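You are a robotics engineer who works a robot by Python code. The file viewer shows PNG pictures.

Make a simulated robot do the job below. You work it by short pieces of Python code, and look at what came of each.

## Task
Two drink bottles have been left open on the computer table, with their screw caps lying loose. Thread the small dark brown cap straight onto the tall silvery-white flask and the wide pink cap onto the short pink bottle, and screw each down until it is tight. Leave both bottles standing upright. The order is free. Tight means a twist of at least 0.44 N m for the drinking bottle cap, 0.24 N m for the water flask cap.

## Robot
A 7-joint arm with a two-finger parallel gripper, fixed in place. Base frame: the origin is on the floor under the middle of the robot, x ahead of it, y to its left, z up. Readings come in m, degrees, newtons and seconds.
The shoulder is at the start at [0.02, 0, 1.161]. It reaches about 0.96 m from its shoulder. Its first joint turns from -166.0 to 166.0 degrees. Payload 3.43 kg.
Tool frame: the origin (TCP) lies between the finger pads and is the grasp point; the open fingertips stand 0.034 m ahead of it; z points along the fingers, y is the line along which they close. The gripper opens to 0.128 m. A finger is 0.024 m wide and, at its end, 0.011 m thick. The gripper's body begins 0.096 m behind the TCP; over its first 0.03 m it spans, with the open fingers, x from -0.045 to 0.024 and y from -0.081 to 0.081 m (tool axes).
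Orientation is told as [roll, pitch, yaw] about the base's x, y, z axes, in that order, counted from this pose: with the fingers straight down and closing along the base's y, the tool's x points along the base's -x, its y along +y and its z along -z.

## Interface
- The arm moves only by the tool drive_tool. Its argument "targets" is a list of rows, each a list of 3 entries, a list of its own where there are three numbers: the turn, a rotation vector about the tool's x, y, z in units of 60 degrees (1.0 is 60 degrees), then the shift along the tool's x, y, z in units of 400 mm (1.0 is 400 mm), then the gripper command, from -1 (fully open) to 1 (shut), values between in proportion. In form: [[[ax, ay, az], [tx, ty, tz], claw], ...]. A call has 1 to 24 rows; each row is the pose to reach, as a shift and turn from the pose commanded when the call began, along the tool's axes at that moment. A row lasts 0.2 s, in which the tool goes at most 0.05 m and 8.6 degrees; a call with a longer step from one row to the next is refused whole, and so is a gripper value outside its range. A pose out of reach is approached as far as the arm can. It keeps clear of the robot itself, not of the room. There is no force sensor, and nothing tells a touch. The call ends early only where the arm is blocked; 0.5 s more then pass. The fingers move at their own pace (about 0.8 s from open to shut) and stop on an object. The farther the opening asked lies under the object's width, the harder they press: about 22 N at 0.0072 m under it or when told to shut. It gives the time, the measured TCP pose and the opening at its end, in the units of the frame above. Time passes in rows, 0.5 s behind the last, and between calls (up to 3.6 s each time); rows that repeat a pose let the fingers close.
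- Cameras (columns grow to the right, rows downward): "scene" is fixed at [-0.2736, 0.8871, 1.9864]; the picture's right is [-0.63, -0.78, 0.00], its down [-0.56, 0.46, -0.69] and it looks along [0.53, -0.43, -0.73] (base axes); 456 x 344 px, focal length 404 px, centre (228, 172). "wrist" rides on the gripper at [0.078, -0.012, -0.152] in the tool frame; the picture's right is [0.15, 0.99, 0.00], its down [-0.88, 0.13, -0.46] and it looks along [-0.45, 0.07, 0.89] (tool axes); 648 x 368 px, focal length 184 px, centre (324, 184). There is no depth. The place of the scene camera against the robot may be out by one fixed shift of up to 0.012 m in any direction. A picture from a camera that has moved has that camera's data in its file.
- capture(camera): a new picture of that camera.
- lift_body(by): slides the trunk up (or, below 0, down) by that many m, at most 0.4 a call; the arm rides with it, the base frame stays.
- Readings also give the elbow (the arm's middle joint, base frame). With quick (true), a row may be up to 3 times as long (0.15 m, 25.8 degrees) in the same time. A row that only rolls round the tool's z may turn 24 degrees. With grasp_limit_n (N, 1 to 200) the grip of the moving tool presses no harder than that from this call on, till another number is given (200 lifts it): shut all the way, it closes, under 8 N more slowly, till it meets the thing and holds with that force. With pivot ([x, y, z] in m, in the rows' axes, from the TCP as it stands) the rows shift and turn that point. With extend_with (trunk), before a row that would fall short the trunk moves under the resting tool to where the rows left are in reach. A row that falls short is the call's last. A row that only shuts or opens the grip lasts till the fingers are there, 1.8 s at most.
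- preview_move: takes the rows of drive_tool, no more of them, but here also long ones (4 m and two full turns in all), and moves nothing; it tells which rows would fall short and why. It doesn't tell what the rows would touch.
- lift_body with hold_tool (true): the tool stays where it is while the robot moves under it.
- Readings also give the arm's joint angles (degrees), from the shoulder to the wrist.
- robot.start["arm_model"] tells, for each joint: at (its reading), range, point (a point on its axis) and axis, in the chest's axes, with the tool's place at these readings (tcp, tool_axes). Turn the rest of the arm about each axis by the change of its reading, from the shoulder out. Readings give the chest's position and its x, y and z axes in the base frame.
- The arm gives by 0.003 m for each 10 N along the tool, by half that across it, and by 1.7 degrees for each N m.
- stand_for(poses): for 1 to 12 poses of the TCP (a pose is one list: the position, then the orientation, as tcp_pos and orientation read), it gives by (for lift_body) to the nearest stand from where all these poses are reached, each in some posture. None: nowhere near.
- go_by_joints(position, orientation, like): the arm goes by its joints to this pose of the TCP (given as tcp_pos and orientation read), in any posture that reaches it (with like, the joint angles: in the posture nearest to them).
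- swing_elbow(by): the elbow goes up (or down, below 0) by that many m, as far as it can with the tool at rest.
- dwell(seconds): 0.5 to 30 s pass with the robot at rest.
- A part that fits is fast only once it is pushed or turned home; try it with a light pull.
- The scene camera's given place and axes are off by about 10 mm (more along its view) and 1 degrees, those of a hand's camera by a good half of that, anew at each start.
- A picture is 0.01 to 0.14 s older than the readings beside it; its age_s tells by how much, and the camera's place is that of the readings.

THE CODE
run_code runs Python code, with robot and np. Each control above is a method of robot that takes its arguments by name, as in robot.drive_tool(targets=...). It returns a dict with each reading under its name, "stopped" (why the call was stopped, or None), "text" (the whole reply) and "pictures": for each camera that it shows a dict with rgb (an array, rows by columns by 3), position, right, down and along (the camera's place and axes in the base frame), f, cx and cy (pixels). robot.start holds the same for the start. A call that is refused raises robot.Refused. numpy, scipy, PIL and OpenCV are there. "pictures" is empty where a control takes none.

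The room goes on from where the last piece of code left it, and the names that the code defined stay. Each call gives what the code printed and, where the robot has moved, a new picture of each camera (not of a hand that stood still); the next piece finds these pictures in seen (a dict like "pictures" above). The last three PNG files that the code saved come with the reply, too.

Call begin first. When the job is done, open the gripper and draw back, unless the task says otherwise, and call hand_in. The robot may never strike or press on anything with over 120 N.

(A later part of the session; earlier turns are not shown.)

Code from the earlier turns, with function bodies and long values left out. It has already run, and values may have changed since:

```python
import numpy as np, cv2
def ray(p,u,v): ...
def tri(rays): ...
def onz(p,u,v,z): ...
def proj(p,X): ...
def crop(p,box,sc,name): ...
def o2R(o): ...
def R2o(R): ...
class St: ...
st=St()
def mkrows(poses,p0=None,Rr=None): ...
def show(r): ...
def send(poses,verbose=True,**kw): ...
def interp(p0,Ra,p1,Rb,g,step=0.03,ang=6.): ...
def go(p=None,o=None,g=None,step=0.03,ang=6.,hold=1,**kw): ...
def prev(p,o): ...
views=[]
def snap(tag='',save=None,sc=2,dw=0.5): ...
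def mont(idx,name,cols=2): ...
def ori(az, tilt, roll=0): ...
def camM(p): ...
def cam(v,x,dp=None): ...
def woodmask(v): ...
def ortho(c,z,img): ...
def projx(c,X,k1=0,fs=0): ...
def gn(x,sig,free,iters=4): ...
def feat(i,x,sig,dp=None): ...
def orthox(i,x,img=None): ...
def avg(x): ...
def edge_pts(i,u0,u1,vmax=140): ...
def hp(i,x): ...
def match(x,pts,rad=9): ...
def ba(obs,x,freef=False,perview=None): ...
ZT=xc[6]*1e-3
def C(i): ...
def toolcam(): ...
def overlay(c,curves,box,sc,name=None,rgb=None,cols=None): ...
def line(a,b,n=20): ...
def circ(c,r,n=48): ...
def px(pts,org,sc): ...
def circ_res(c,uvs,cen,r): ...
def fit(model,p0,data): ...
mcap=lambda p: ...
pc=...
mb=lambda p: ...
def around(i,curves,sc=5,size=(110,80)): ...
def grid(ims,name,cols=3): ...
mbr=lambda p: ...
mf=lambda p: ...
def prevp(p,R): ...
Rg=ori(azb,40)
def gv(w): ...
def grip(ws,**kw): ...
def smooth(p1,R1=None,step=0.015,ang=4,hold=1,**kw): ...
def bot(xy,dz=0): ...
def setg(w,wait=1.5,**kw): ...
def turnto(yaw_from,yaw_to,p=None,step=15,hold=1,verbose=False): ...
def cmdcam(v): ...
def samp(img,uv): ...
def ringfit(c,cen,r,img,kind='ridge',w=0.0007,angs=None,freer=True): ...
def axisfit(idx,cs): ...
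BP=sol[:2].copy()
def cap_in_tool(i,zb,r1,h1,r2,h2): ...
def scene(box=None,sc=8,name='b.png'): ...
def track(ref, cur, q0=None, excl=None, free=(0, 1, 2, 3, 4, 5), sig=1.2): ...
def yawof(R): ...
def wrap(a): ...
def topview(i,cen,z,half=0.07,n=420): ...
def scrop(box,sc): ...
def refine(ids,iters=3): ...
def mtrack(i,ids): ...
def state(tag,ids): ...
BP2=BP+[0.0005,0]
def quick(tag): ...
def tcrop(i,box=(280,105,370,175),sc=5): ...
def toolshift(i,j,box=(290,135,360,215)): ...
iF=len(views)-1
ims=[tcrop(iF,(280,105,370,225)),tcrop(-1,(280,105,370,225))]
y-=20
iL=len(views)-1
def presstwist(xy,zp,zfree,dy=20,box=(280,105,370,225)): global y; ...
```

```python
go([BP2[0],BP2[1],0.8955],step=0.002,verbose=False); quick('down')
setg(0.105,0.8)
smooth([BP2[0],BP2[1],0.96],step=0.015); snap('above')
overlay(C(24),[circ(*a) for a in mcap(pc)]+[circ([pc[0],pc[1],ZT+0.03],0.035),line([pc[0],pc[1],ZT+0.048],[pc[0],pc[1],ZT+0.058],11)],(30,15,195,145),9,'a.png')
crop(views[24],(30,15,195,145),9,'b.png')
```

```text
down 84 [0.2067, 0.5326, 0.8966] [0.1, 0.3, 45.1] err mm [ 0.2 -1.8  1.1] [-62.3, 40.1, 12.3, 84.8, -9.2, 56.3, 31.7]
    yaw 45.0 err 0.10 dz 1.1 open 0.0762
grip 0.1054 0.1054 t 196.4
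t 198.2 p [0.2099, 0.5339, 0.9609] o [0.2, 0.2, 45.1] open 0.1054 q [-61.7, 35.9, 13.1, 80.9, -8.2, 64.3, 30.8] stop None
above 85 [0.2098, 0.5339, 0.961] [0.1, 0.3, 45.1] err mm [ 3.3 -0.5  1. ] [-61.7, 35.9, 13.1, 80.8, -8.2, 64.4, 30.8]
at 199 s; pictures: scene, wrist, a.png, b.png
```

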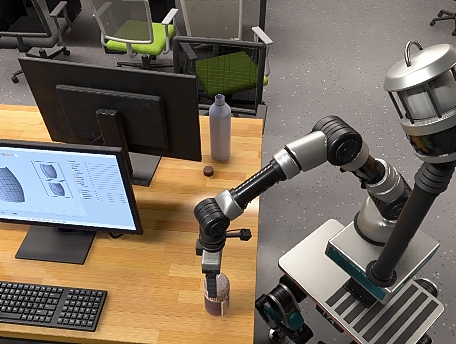

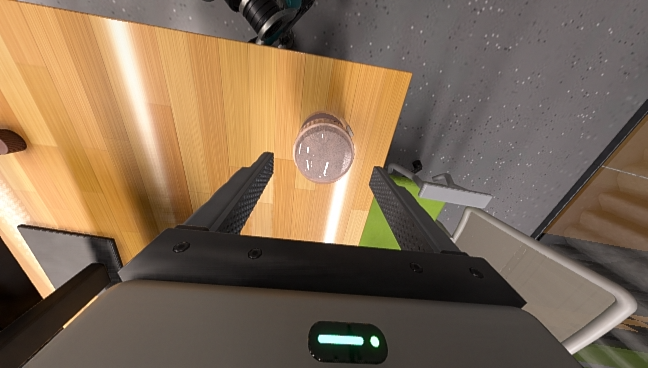

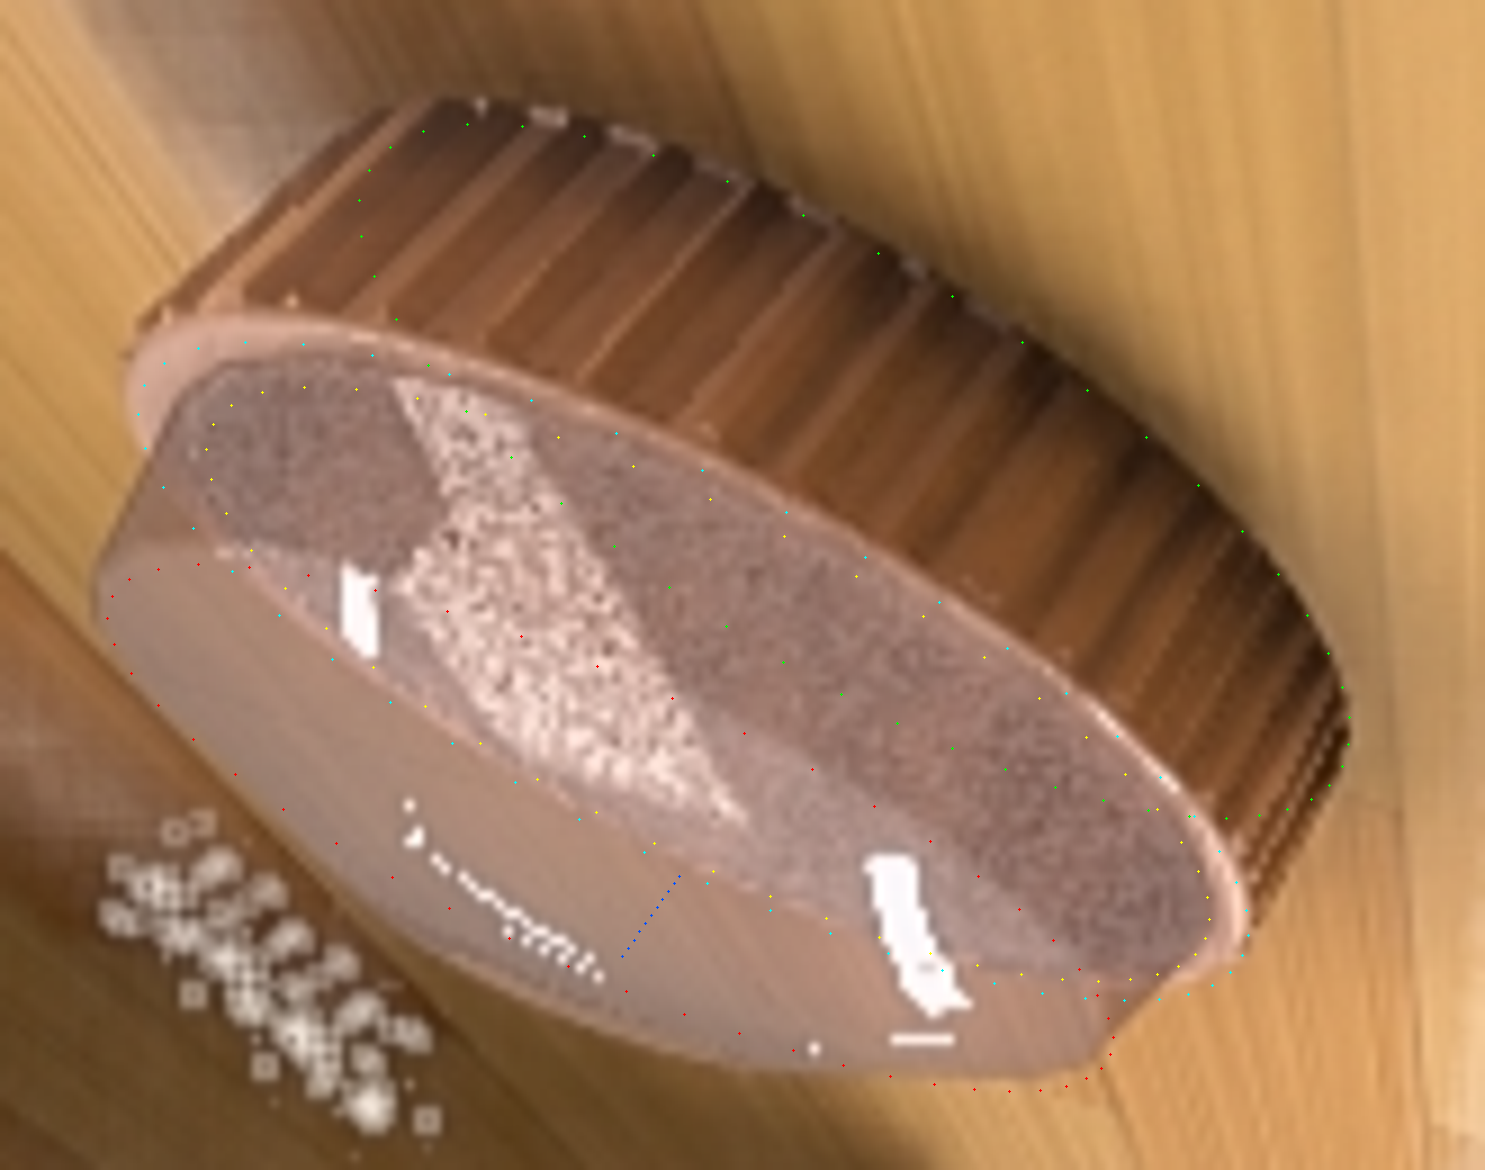

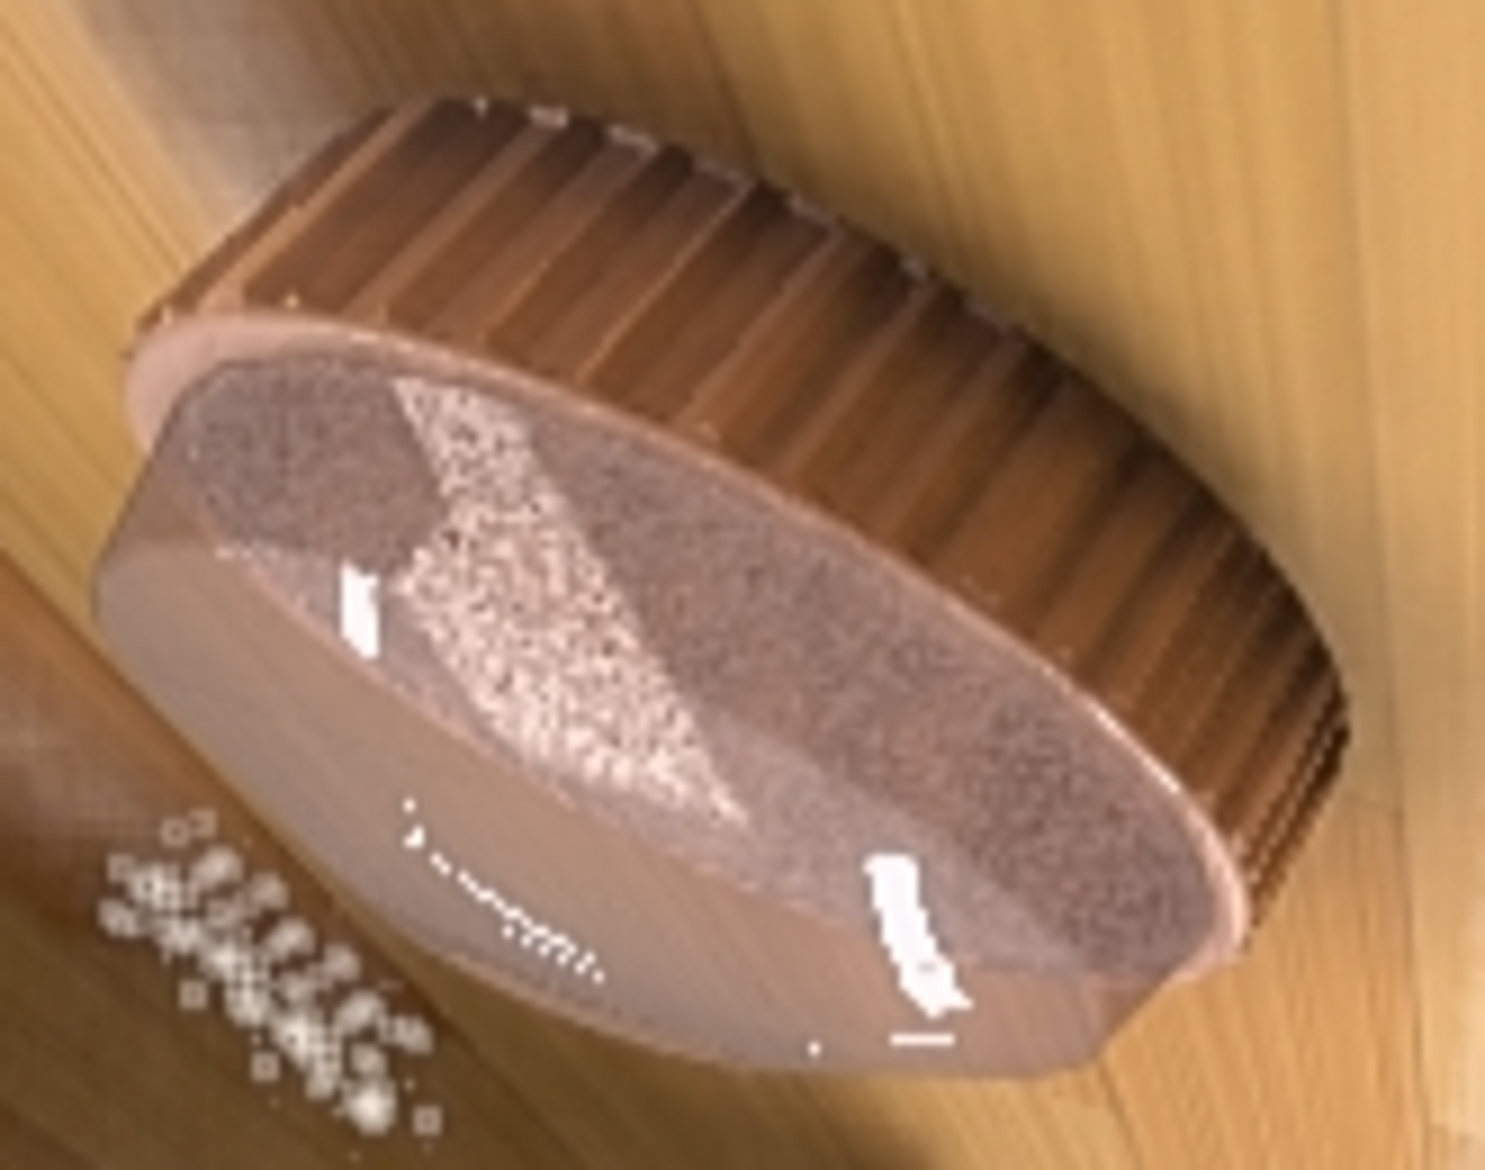

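```python
smooth([BP2[0],BP2[1],0.9275],step=0.012); snap('pre')
setg(0.0,2.0); quick('g'); iF=len(views)-1
ims=[tcrop(-2,(270,95,380,215)),tcrop(-1,(270,95,380,215))]
for z in (0.918,0.910):
    go([BP2[0],BP2[1],z],step=0.003,verbose=False); quick('press'); print(track(iF,-1,[0,0,(views[-1]['tcp'][2]-z)*1e3-1,0,0,0])); ims.append(tcrop(-1,(270,95,380,215)))
grid(ims,'a.png',2)
```

```text
t 200.0 p [0.2063, 0.5325, 0.9294] o [0.1, 0.3, 45.1] open 0.1054 q [-62.0, 37.7, 12.8, 83.2, -8.7, 60.3, 31.4] stop None
pre 86 [0.2062, 0.5325, 0.9294] [0.1, 0.3, 45.1] err mm [-0.3 -1.9  1.9] [-62.0, 37.7, 12.8, 83.2, -8.7, 60.2, 31.4]
grip 0.0682 0.0682 t 203.5
g 87 [0.2064, 0.5324, 0.9294] [0.2, 0.3, 45.1] err mm [-0.1 -2.   1.9] [-62.0, 37.7, 12.8, 83.2, -8.7, 60.2, 31.3]
    yaw 45.0 err 0.10 dz 1.9 open 0.0682
press 88 [0.2066, 0.5324, 0.9293] [0.1, 0.1, 45.2] err mm [ 0.1 -2.  11.3] [-62.0, 37.9, 12.8, 83.1, -8.7, 60.1, 31.3]
    yaw 45.0 err 0.20 dz 11.3 open 0.0681
[-0.7392 -0.9721  9.6191  0.1909 -0.0637  0.0915]
press 89 [0.2066, 0.5322, 0.9292] [0.3, -0.2, 45.3] err mm [ 0.1 -2.2 19.2] [-62.0, 37.9, 12.8, 83.3, -8.8, 59.7, 31.4]
    yaw 45.0 err 0.30 dz 19.2 open 0.0681
[-0.551  -0.9342 17.4668  0.4589 -0.2452  0.0928]
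at 207 s; pictures: scene, wrist, a.png
```

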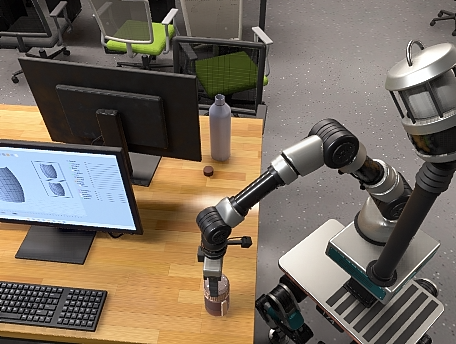

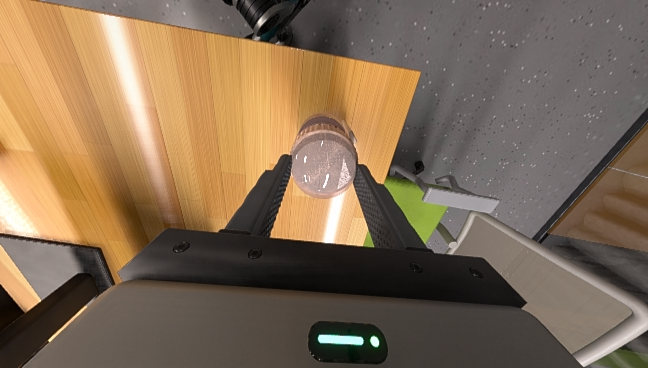

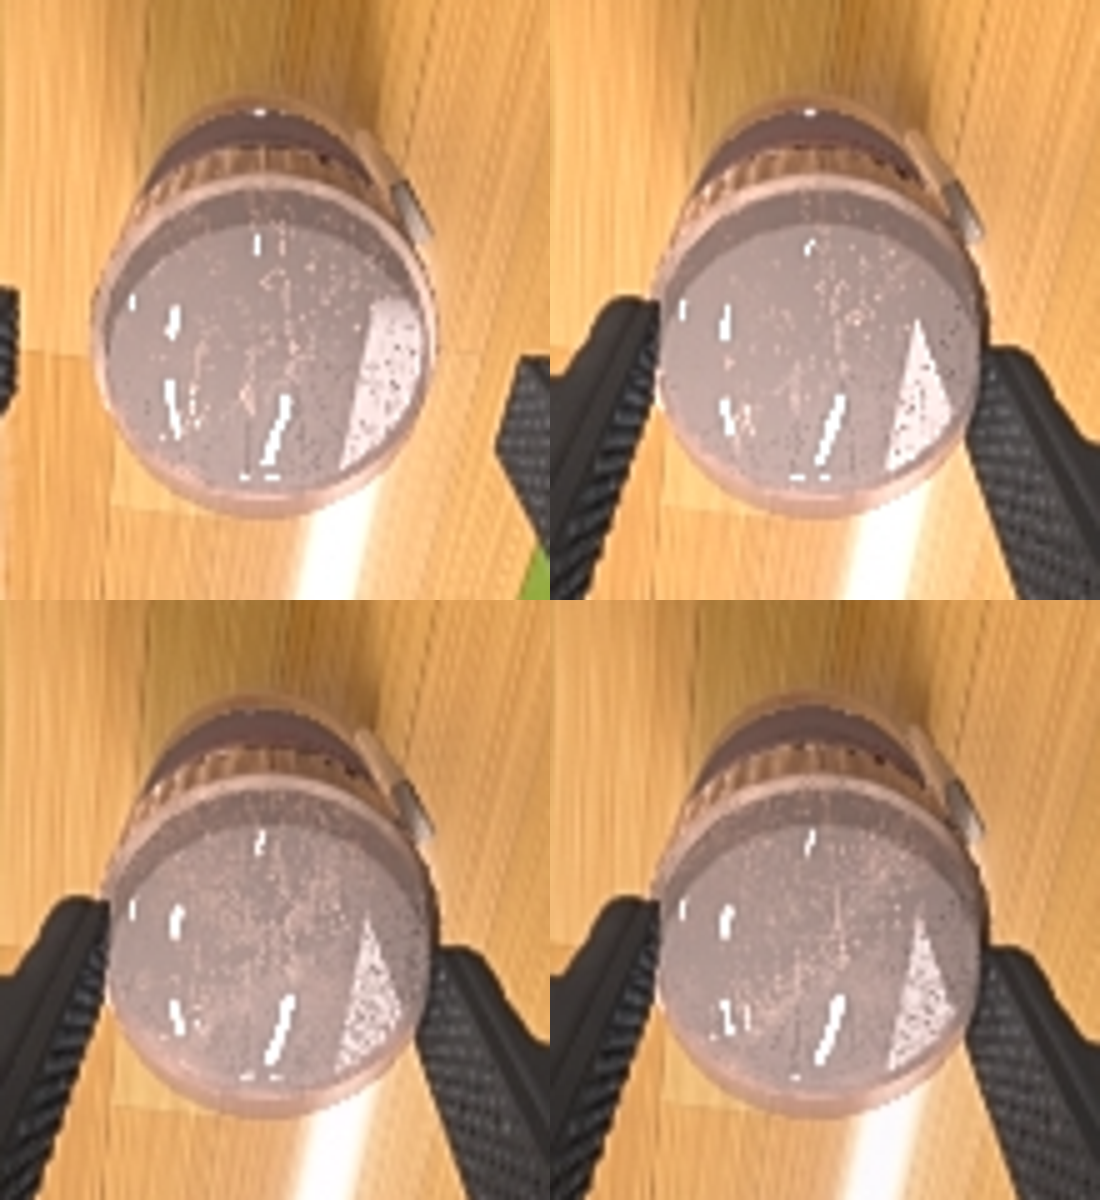

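```python
go([BP2[0],BP2[1],0.9035],step=0.002,verbose=True); quick('press'); print(track(iF,-1,[0,0,(views[-1]['tcp'][2]-0.9035)*1e3-1,0,0,0]))
grid([tcrop(iF,(270,95,380,215)),tcrop(-1,(270,95,380,215))],'a.png',2)
```

```text
t 208.6 p [0.2083, 0.5355, 0.9249] o [0.0, -0.3, 45.3] open 0.0688 q [-62.3, 38.2, 12.6, 83.2, -9.1, 59.4, 31.6] stop None
press 90 [0.2082, 0.5356, 0.9248] [0.1, -0.4, 45.2] err mm [ 1.7  1.2 21.3] [-62.3, 38.2, 12.6, 83.3, -9.1, 59.3, 31.8]
    yaw 45.0 err 0.20 dz 21.3 open 0.0687
[ 0.0876  0.1649 21.058   0.4367 -0.5379 -0.0938]
at 209 s; pictures: scene, wrist, a.png
```

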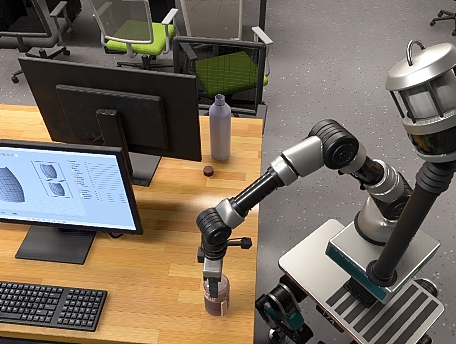

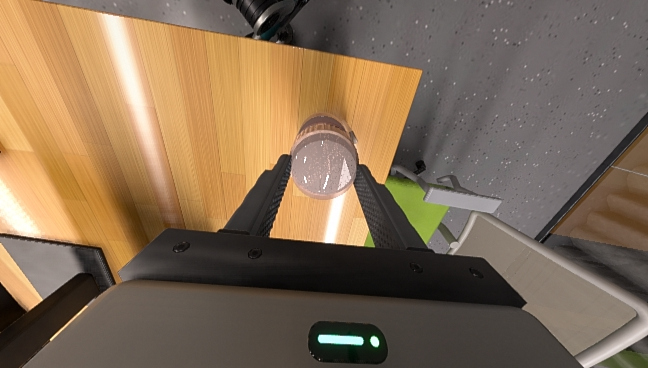

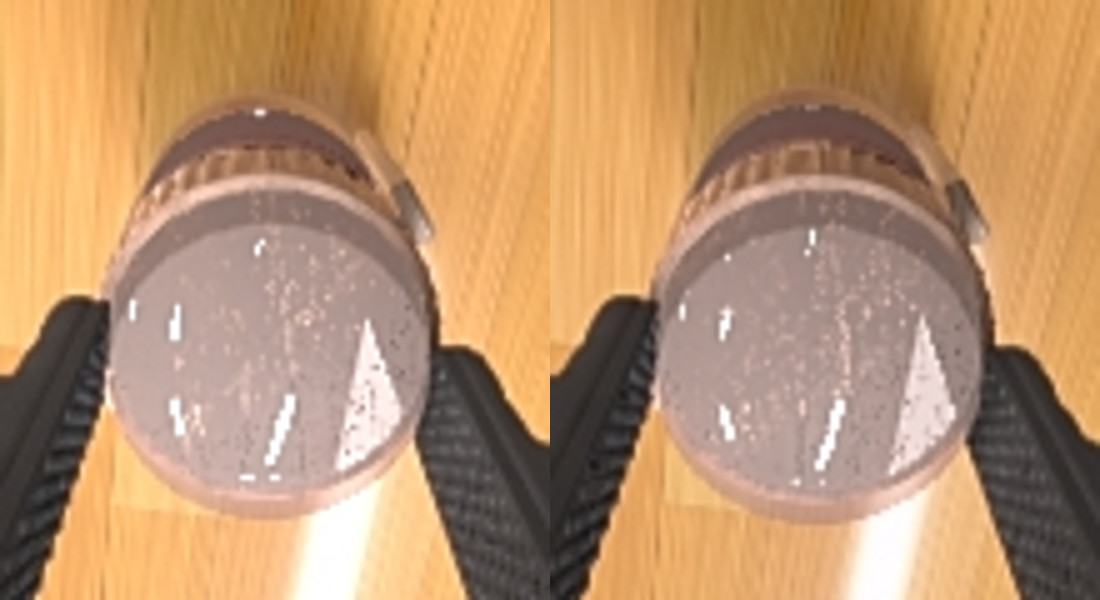

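```python
go([BP2[0],BP2[1],0.9005],step=0.0015,verbose=False); quick('press'); print(track(iF,-1,[0,0,(views[-1]['tcp'][2]-0.9005)*1e3-1,0,0,0]))
box=(285,105,370,205); ims=[tcrop(-1,box,6)]
r=turnto(y,y-15,step=2.5); y-=15; print(r['tcp_pos'],r['orientation']); e=quick('twist'); iL=len(views)-1; ims.append(tcrop(-1,box,6))
go([BP2[0],BP2[1],0.9265],step=0.004,verbose=False); quick('unl'); ims.append(tcrop(-1,box,6))
q=track(len(views)-1,iL,[0,0,(views[iL]['tcp'][2]-0.9005)*1e3-1,0,0,e-0.2]); print('loaded vs free',q,'F %.0f N  T %.2f Nm'%(q[2]/0.3,q[5]/1.7))
grid(ims,'a.png',3)
```

```text
press 91 [0.2083, 0.5344, 0.9237] [0.1, -0.3, 45.2] err mm [ 1.8 -0.  23.2] [-62.3, 38.3, 12.5, 83.3, -9.2, 59.2, 31.8]
    yaw 45.0 err 0.20 dz 23.2 open 0.0693
[-0.7145 -0.3691 22.4717  0.4688 -0.6126  0.0431]
[0.2063, 0.5349, 0.9229] [0.6, -0.7, 31.0]
twist 92 [0.2063, 0.5349, 0.9228] [0.6, -0.7, 30.9] err mm [-0.2  0.5 22.3] [-64.5, 37.8, 9.3, 84.0, -6.7, 57.9, 44.5]
    yaw 30.0 err 0.90 dz 22.3 open 0.0700
unl 93 [0.2066, 0.5336, 0.9262] [-0.1, 0.0, 30.0] err mm [ 0.1 -0.8 -0.3] [-64.6, 37.4, 9.1, 83.8, -6.6, 59.3, 45.2]
    yaw 30.0 err 0.00 dz -0.3 open 0.0700
loaded vs free [-0.7922  1.7111 22.2953  0.9228 -0.2009  0.8912] F 74 N  T 0.52 Nm
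at 215 s; pictures: scene, wrist, a.png
```

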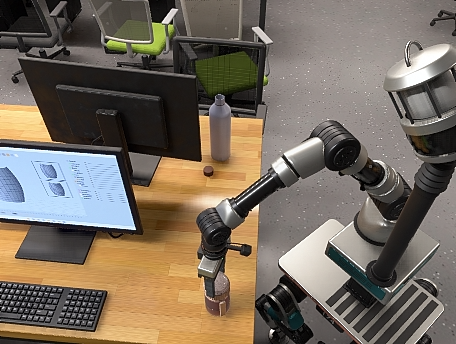

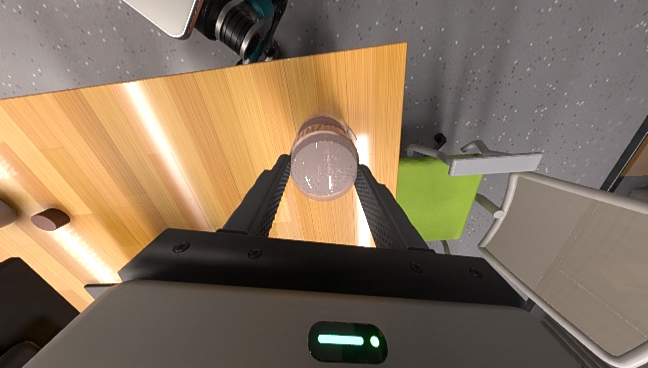

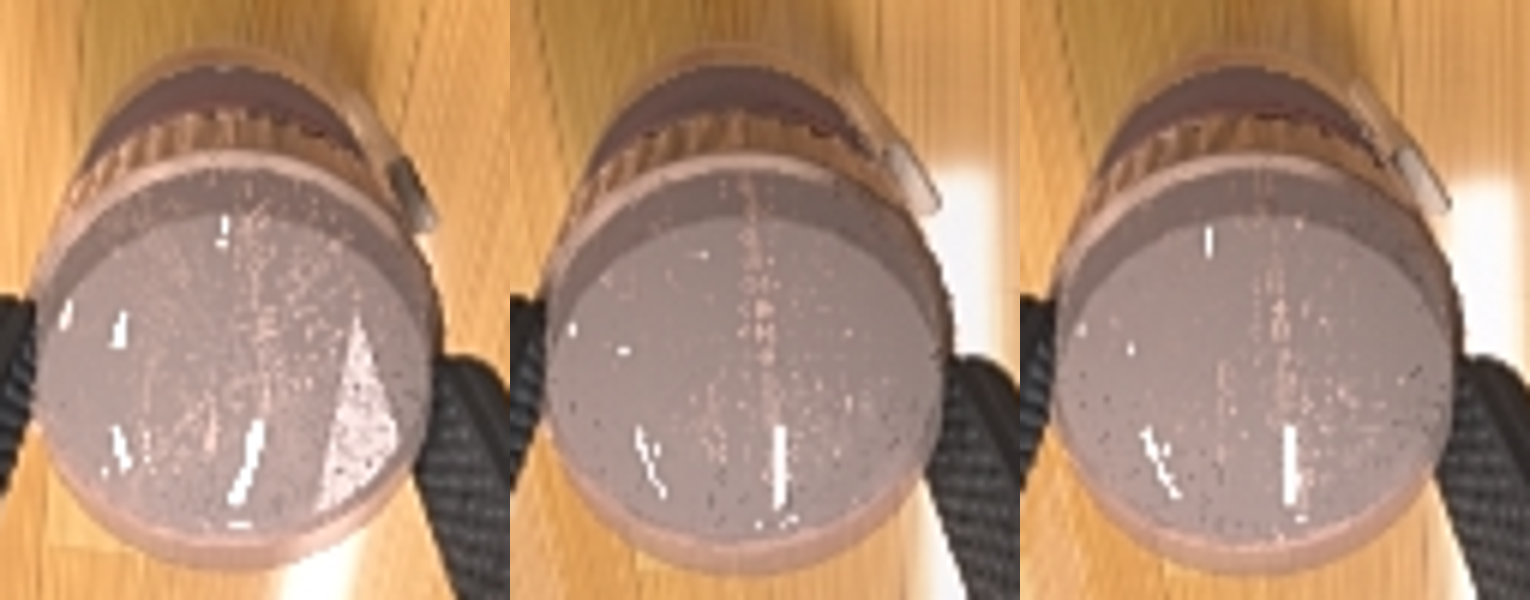

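```python
presstwist(BP2,0.8965,0.9245,15,box)
```

```text
press 94 [0.2079, 0.5329, 0.9219] [-0.3, -0.2, 29.9] err mm [ 1.4 -1.5 25.4] [-64.7, 38.4, 9.0, 83.1, -6.8, 59.3, 45.3]
    yaw 30.0 err -0.10 dz 25.4 open 0.0703
press only [ 0.7786 -0.1409 25.6768 -0.1497 -0.1371 -0.0233]
at end of turn [0.2079, 0.5373, 0.9229] [0.2, -0.2, 15.8]
twist 95 [0.2079, 0.5373, 0.9229] [0.3, -0.2, 15.7] err mm [ 1.4  2.9 26.4] [-66.9, 38.4, 5.7, 82.8, -4.2, 58.9, 57.9]
    yaw 15.0 err 0.70 dz 26.4 open 0.0703
unl 96 [0.2078, 0.5332, 0.9245] [0.0, 0.0, 15.0] err mm [ 1.3 -1.2  0. ] [-66.7, 37.4, 5.7, 83.6, -4.0, 59.2, 58.2]
    yaw 15.0 err 0.00 dz 0.0 open 0.0704
loaded vs free [-0.4835  2.5798 25.2351  0.327  -0.2699  0.6025] F 84 N  T 0.35 Nm
at 222 s; pictures: scene, wrist, a.png
```

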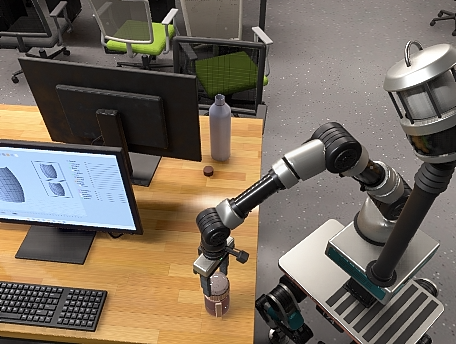

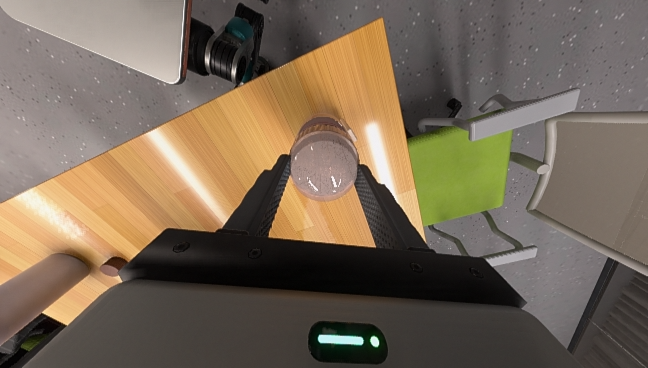

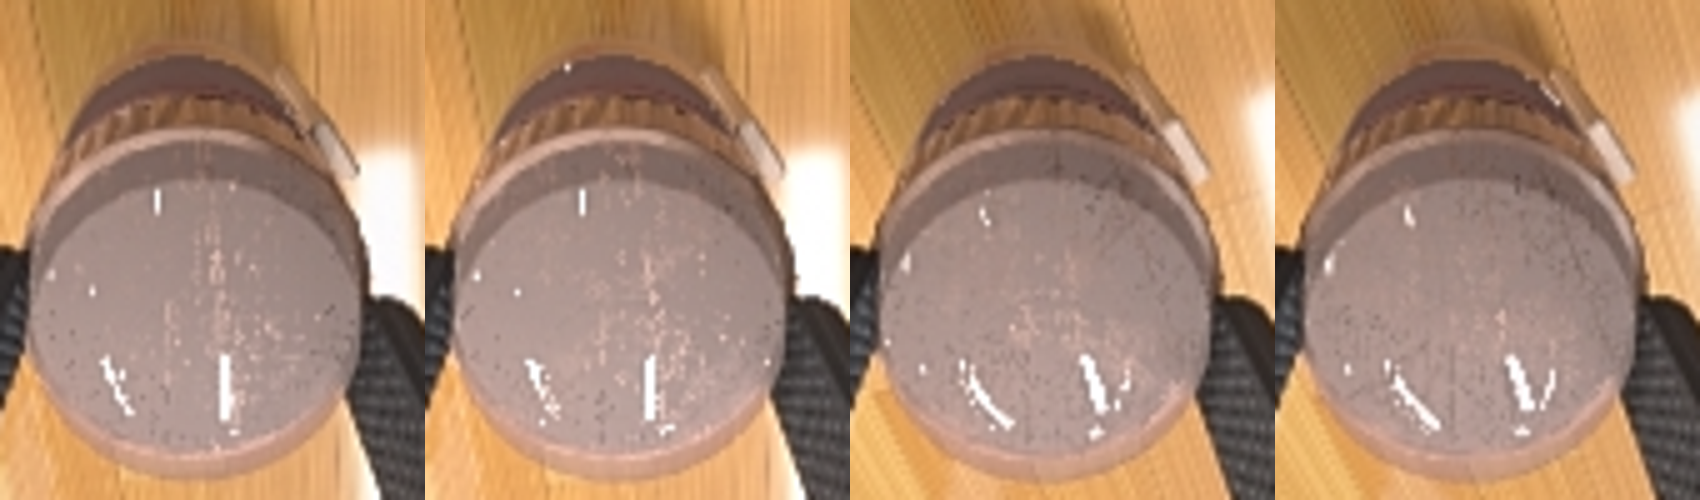

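```python
go([BP2[0],BP2[1],0.9225],step=0.002,verbose=False)
setg(0.10,0.8); go([BP2[0],BP2[1],0.9265],verbose=False)
i0=len(views); cs=[]
def capaxis(i,c0,zb):
    yw=yawof(views[i]['cmd'][1]); im=views[i]['rgb'][...,2].astype(float)
    c2,r2,q=ringfit(cmdcam(i),[c0[0],c0[1],zb+0.047],0.0327,im,'in',w=0.001,angs=np.r_[np.arange(-50,50,2),np.arange(150,210,2)]+yw)
    c,r,q=ringfit(cmdcam(i),[c0[0],c0[1],zb+0.030],0.038,im,'in',w=0.001,angs=np.r_[np.arange(70,120,2),np.arange(240,290,2)]+yw)
    R=views[i]['cmd'][1]; p=views[i]['cmd'][0]
    t=np.array([(R.T@(c2-p))[0],(R.T@(c-p))[1],0]); print(i,t*1e3,r,r2); return p+R@t
for y2 in (15,-75,15,105):
    turnto(y,y2); y=y2; snap('k'); cs.append(capaxis(-1,BP2,0.8605))
sol=axisfit(range(i0,i0+4),cs)
grid([tcrop(i,(270,95,380,215),4) for i in range(i0,i0+4)],'a.png',4)
```

```text
grip 0.1002 0.1002 t 224.2
k 97 [0.2082, 0.534, 0.9272] [0.0, 0.0, 15.0] err mm [ 1.7 -0.4  0.7] [-66.7, 37.4, 5.7, 83.4, -4.0, 59.5, 58.2]
-1 [ 2.4452 -1.2159  0.    ] 0.03783889328883856 0.03391749109594654
k 98 [0.2079, 0.5321, 0.9271] [-0.1, 0.2, -74.9] err mm [ 1.4 -2.3  0.6] [-79.8, 37.7, -13.9, 83.7, 10.1, 59.8, 138.5]
-1 [ 1.3132 -3.0855  0.    ] 0.03847341508807796 0.03199226848589322
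k 99 [0.2076, 0.5336, 0.9268] [0.1, -0.1, 15.0] err mm [ 1.1 -0.8  0.3] [-66.4, 37.3, 6.2, 83.5, -4.4, 59.4, 58.5]
-1 [ 2.5868 -0.7501  0.    ] 0.03730440843143745 0.03401265232395808
k 100 [0.2079, 0.534, 0.9268] [-0.1, -0.2, 104.9] err mm [ 1.4 -0.4  0.3] [-53.3, 39.8, 26.2, 83.6, -18.8, 61.0, -21.5]
-1 [0.9524 3.5084 0.    ] 0.03802431162831914 0.03226185660788919
axis [0.204  0.5335] tool-frame bias mm [ 0.4949 -0.2468] res [-0.8635  0.4842  0.4572 -1.0124 -0.6061  0.0709  1.0124  0.4572]
at 233 s; pictures: scene, wrist, a.png
```

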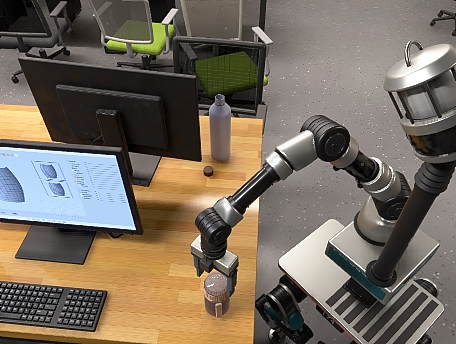

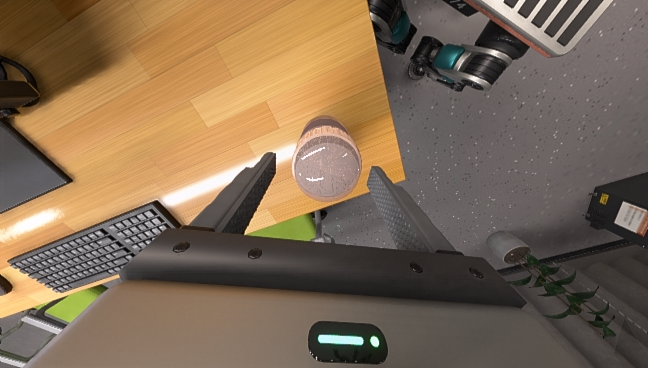

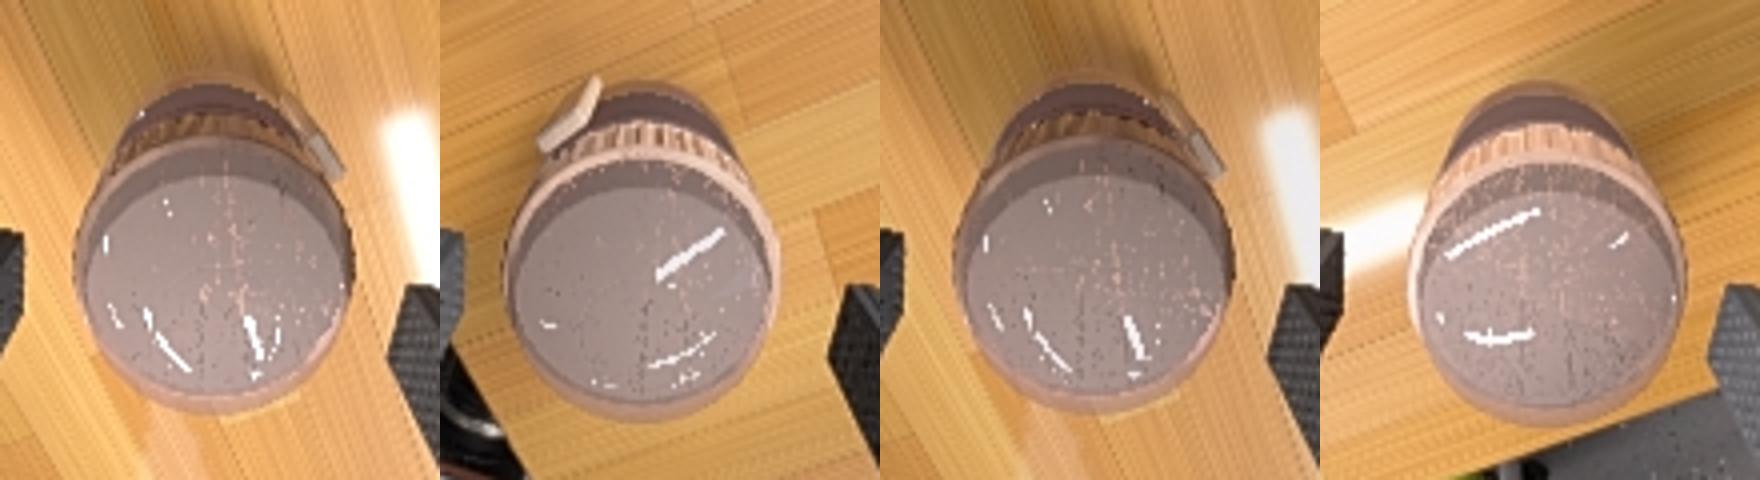

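```python
BP3=np.array([0.2037,0.5336])
turnto(y,10,[BP3[0],BP3[1],0.9245]); y=10
snap('pre'); capaxis(-1,BP3,0.8605)
setg(0.0,2.0); quick('g'); iF=len(views)-1
go([BP3[0],BP3[1],0.8975],step=0.003,verbose=False); quick('press'); print(track(iF,-1,[0,0,24,0,0,0]))
ims=[tcrop(iF,box),tcrop(-1,box)]
def steps(n,d,iF):
    global y
    for k in range(n):
        r=turnto(y,y-d,step=3,hold=1); y-=d
        p=snap('st',dw=0); e=wrap(yawof(p['R'])-y)
        q=track(iF,-1,[0,0,(p['tcp'][2]-st.p[2])*1e3-1,0,0,e]); print('     y',y,'read',round(e,2),'vis',q,'open',p['open'])
steps(8,3,iF); ims.append(tcrop(-1,box)); iL=len(views)-1
go([BP3[0],BP3[1],0.9245],step=0.004,verbose=False); quick('unl'); ims.append(tcrop(-1,box))
print('free vs start',track(iF,-1)); q=track(len(views)-1,iL,[0,0,24,0,0,0.7]); print('loaded vs free',q,'F %.0f N  T %.2f Nm'%(q[2]/0.3,q[5]/1.7))
grid(ims,'a.png',4)
```

```text
pre 101 [0.2052, 0.5339, 0.9243] [-0.2, -0.1, 10.2] err mm [ 1.5  0.3 -0.2] [-67.3, 37.2, 5.3, 83.8, -3.8, 59.2, 63.3]
-1 [ 2.1988 -1.5412  0.    ] 0.03748799319495293 0.03161672314207199
grip 0.0695 0.0695 t 237.9
g 102 [0.2053, 0.5336, 0.9243] [-0.2, -0.1, 10.2] err mm [ 1.6  0.  -0.2] [-67.3, 37.2, 5.3, 83.9, -3.8, 59.2, 63.3]
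    yaw 10.0 err 0.20 dz -0.2 open 0.0695
press 103 [0.2057, 0.5325, 0.9231] [0.1, -0.3, 10.0] err mm [ 2.  -1.1 25.6] [-67.4, 37.8, 5.2, 83.9, -4.0, 58.5, 63.5]
    yaw 10.0 err 0.00 dz 25.6 open 0.0703
[-0.1613 -0.8305 23.4343  0.2924 -0.3037 -0.0489]
st 104 [0.2053, 0.5333, 0.9219] [0.0, -0.3, 7.7] err mm [ 1.6 -0.3 24.4] [-67.8, 37.9, 4.6, 83.6, -3.6, 58.7, 65.6]
     y 7 read 0.7 vis [-0.0831  0.4067 23.3375  0.1247 -0.2001  0.6528] open 0.0703
st 105 [0.2054, 0.5334, 0.9219] [0.2, -0.3, 5.2] err mm [ 1.7 -0.2 24.4] [-68.2, 37.8, 4.0, 83.8, -3.1, 58.4, 67.8]
     y 4 read 1.2 vis [ 0.1223  0.733  23.1419  0.3032 -0.3083  1.1541] open 0.0703
st 106 [0.2052, 0.5336, 0.9222] [0.1, -0.2, 2.2] err mm [ 1.5  0.  24.7] [-68.6, 37.9, 3.4, 83.5, -2.5, 58.6, 70.5]
     y 1 read 1.2 vis [-0.7373  0.2263 23.6564  0.4176 -0.3137  1.0721] open 0.0703
st 107 [0.2055, 0.5337, 0.9221] [0.3, -0.2, -0.7] err mm [ 1.8  0.1 24.6] [-69.0, 37.9, 2.7, 83.5, -2.1, 58.5, 72.9]
     y -2 read 1.3 vis [ 0.2329  1.1094 23.2418  0.2737 -0.1598  1.2729] open 0.0703
st 108 [0.2055, 0.5336, 0.9221] [0.3, -0.2, -3.8] err mm [ 1.8  0.  24.6] [-69.5, 37.9, 2.0, 83.5, -1.6, 58.5, 75.7]
     y -5 read 1.2 vis [-1.2286 -0.2531 24.1092  0.642  -0.6694  1.2126] open 0.0703
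st 109 [0.2056, 0.5335, 0.9221] [0.2, -0.2, -6.8] err mm [ 1.9 -0.1 24.6] [-70.0, 37.9, 1.3, 83.5, -1.1, 58.6, 78.4]
     y -8 read 1.2 vis [-0.8766 -0.551  24.0286  0.5356 -0.5296  1.0207] open 0.0703
st 110 [0.2056, 0.5333, 0.9221] [0.2, -0.3, -9.7] err mm [ 1.9 -0.3 24.6] [-70.6, 37.8, 0.5, 83.6, -0.7, 58.5, 81.1]
     y -11 read 1.3 vis [-0.2069  0.096  23.6575  0.4249 -0.4648  1.1906] open 0.0703
st 111 [0.2056, 0.5337, 0.9221] [0.2, -0.2, -12.7] err mm [ 1.9  0.1 24.6] [-71.0, 37.9, -0.1, 83.4, -0.1, 58.6, 83.6]
     y -14 read 1.3 vis [-1.2343 -0.9139 24.7267  0.9006 -0.8905  1.1759] open 0.0703
unl 112 [0.2057, 0.5333, 0.9263] [-0.2, -0.2, -14.0] err mm [ 2.  -0.3  1.8] [-71.1, 37.3, -0.3, 83.6, 0.1, 59.4, 84.6]
    yaw -14.0 err 0.00 dz 1.8 open 0.0703
free vs start [-1.5082 -0.8381  1.4409  0.3574 -0.6232  0.0334]
loaded vs free [-0.3694 -0.3327 23.4156  0.4354 -0.2758  1.1291] F 78 N  T 0.66 Nm
at 248 s; pictures: scene, wrist, a.png
```

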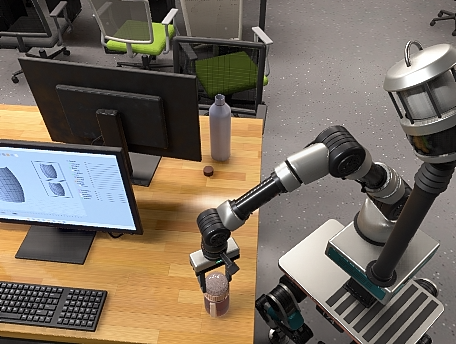

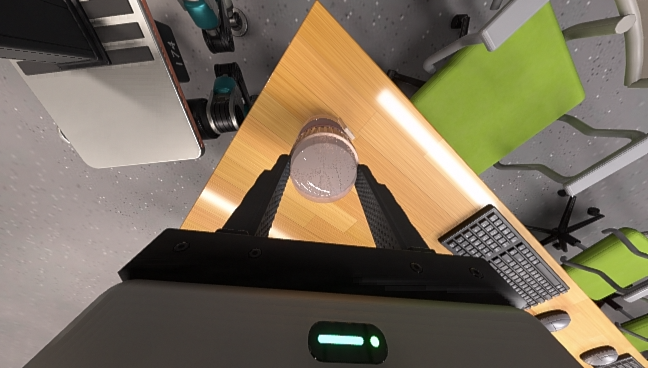

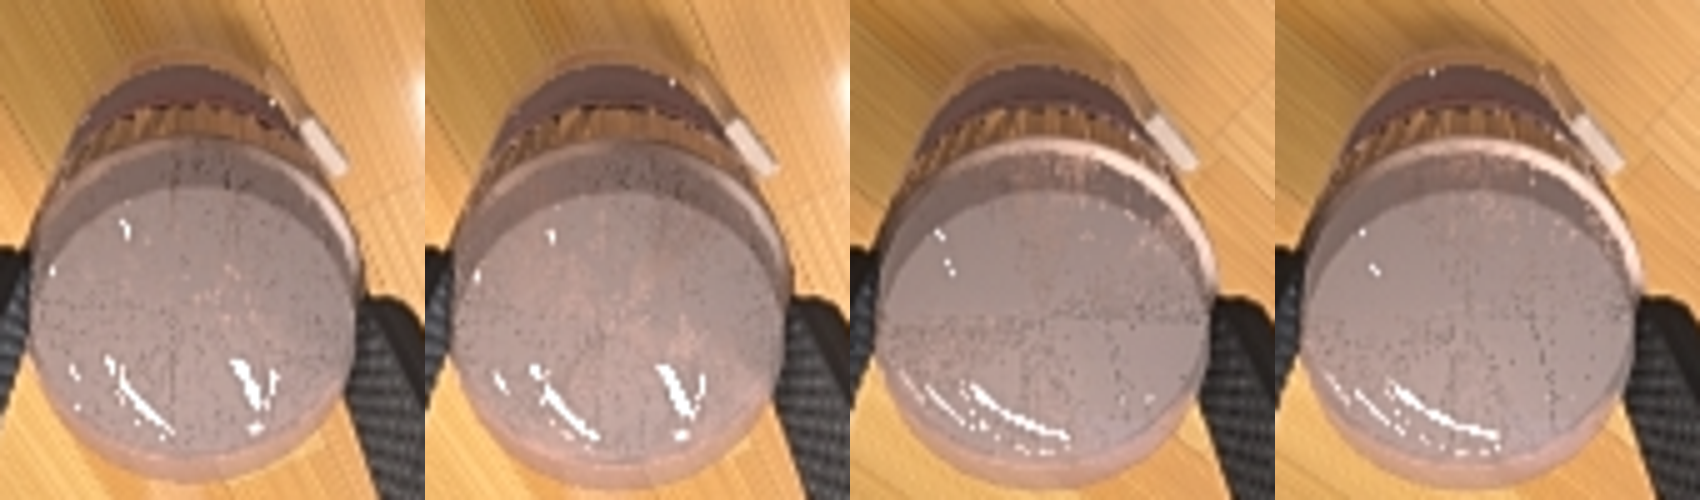

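```python
go([BP3[0],BP3[1],0.929],step=0.003,verbose=False)
turnto(y,-100,step=7,verbose=True); y=-100
go([BP3[0],BP3[1],0.9225],step=0.002,verbose=False); quick('down')
setg(0.128,0.8)
smooth([BP3[0],BP3[1],0.98],step=0.015); snap('above')
grid([topview(29,BP,ZT+0.1),topview(-1,BP3,ZT+0.1)],'a.png',2)
turnto(y,70,step=15); y=70
snap('above70')
```

```text
t 252.5 p [0.2061, 0.5327, 0.9279] o [-0.2, 0.0, -100.2] open 0.0703 q [-83.4, 38.2, -19.1, 83.6, 13.6, 60.5, 161.6] stop None
down 113 [0.2059, 0.5321, 0.9249] [-0.3, -0.1, -100.2] err mm [ 2.2 -1.5  2.4] [-83.3, 38.6, -18.9, 83.9, 13.7, 59.9, 161.5]
    yaw -100.0 err -0.20 dz 2.4 open 0.0703
grip 0.1276 0.1276 t 256.0
t 257.8 p [0.2059, 0.5321, 0.9799] o [-0.2, -0.1, -100.2] open 0.1276 q [-83.7, 35.0, -19.8, 80.2, 12.3, 67.0, 162.5] stop None
above 114 [0.2059, 0.5322, 0.9799] [-0.2, -0.1, -100.2] err mm [ 2.2 -1.4 -0.1] [-83.6, 35.0, -19.8, 80.2, 12.3, 67.0, 162.5]
above70 115 [0.2053, 0.5316, 0.98] [0.0, 0.1, 69.8] err mm [ 1.6 -2.   0. ] [-59.7, 34.5, 16.7, 80.3, -10.2, 66.6, 7.8]
at 262 s; pictures: scene, wrist, a.png
```

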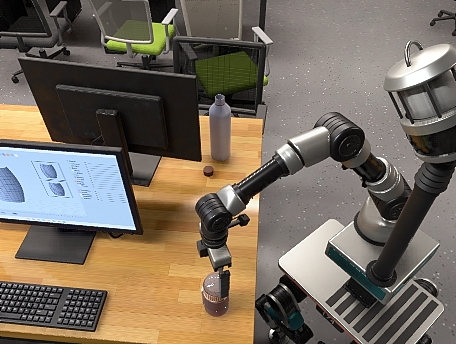

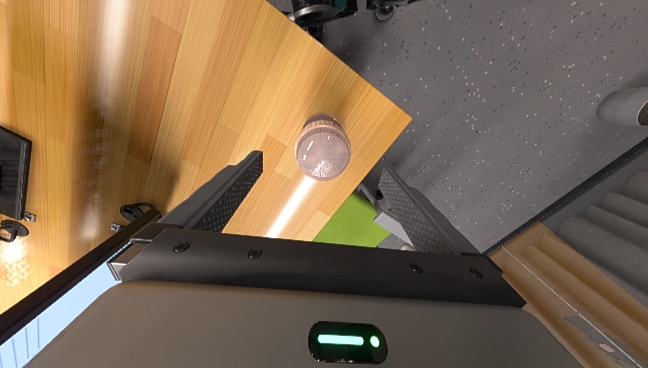

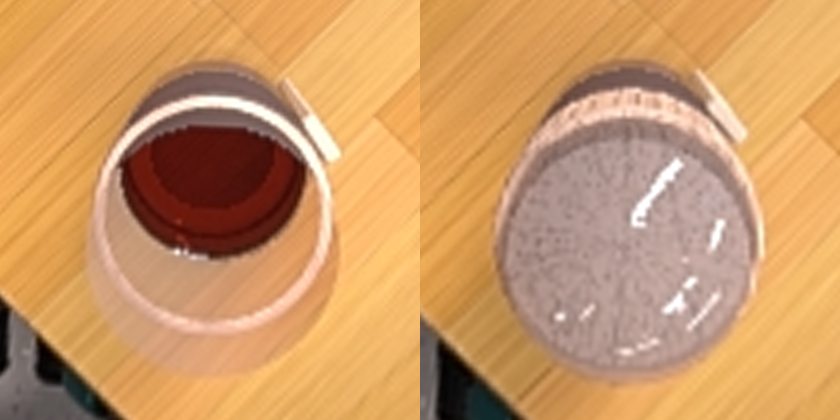

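```python
Pg2=np.array([BP3[0],BP3[1],ZT+0.127])
smooth(Pg2-Rg[:,2]*0.11+[0,0,0.01],Rg,step=0.02,ang=6)
snap('side1')
smooth(Pg2-Rg[:,2]*0.06,Rg,step=0.015); snap('side2')
cur=lambda xy:[circ([xy[0],xy[1],ZT],0.04),circ([xy[0],xy[1],ZT+0.1085],0.0385),circ([xy[0],xy[1],ZT+0.1385],0.0385)]
grid([overlay(cmdcam(-1),cur(BP3),(265,65,385,225),7),tcrop(-1,(265,65,385,225),7)],'a.png',2)
```

```text
t 264.8 p [0.1809, 0.4651, 0.9733] o [0.0, -40.0, 71.1] open 0.1276 q [-71.5, 7.3, -0.6, 133.3, -8.2, -0.7, 8.1] stop None
side1 116 [0.1809, 0.465, 0.9732] [0.0, -40.0, 71.1] err mm [ 0.1 -1.7 -0. ] [-71.4, 7.3, -0.6, 133.3, -8.2, -0.6, 8.1]
t 267.4 p [0.192, 0.4957, 0.9258] o [0.0, -40.0, 71.1] open 0.1276 q [-68.8, 17.8, 2.2, 129.5, 4.1, -7.3, -4.6] stop None
side2 117 [0.1921, 0.4956, 0.9259] [0.0, -40.0, 71.1] err mm [ 0.9 -1.5  1. ] [-68.8, 17.8, 2.2, 129.6, 4.1, -7.3, -4.6]
at 268 s; pictures: scene, wrist, a.png
```

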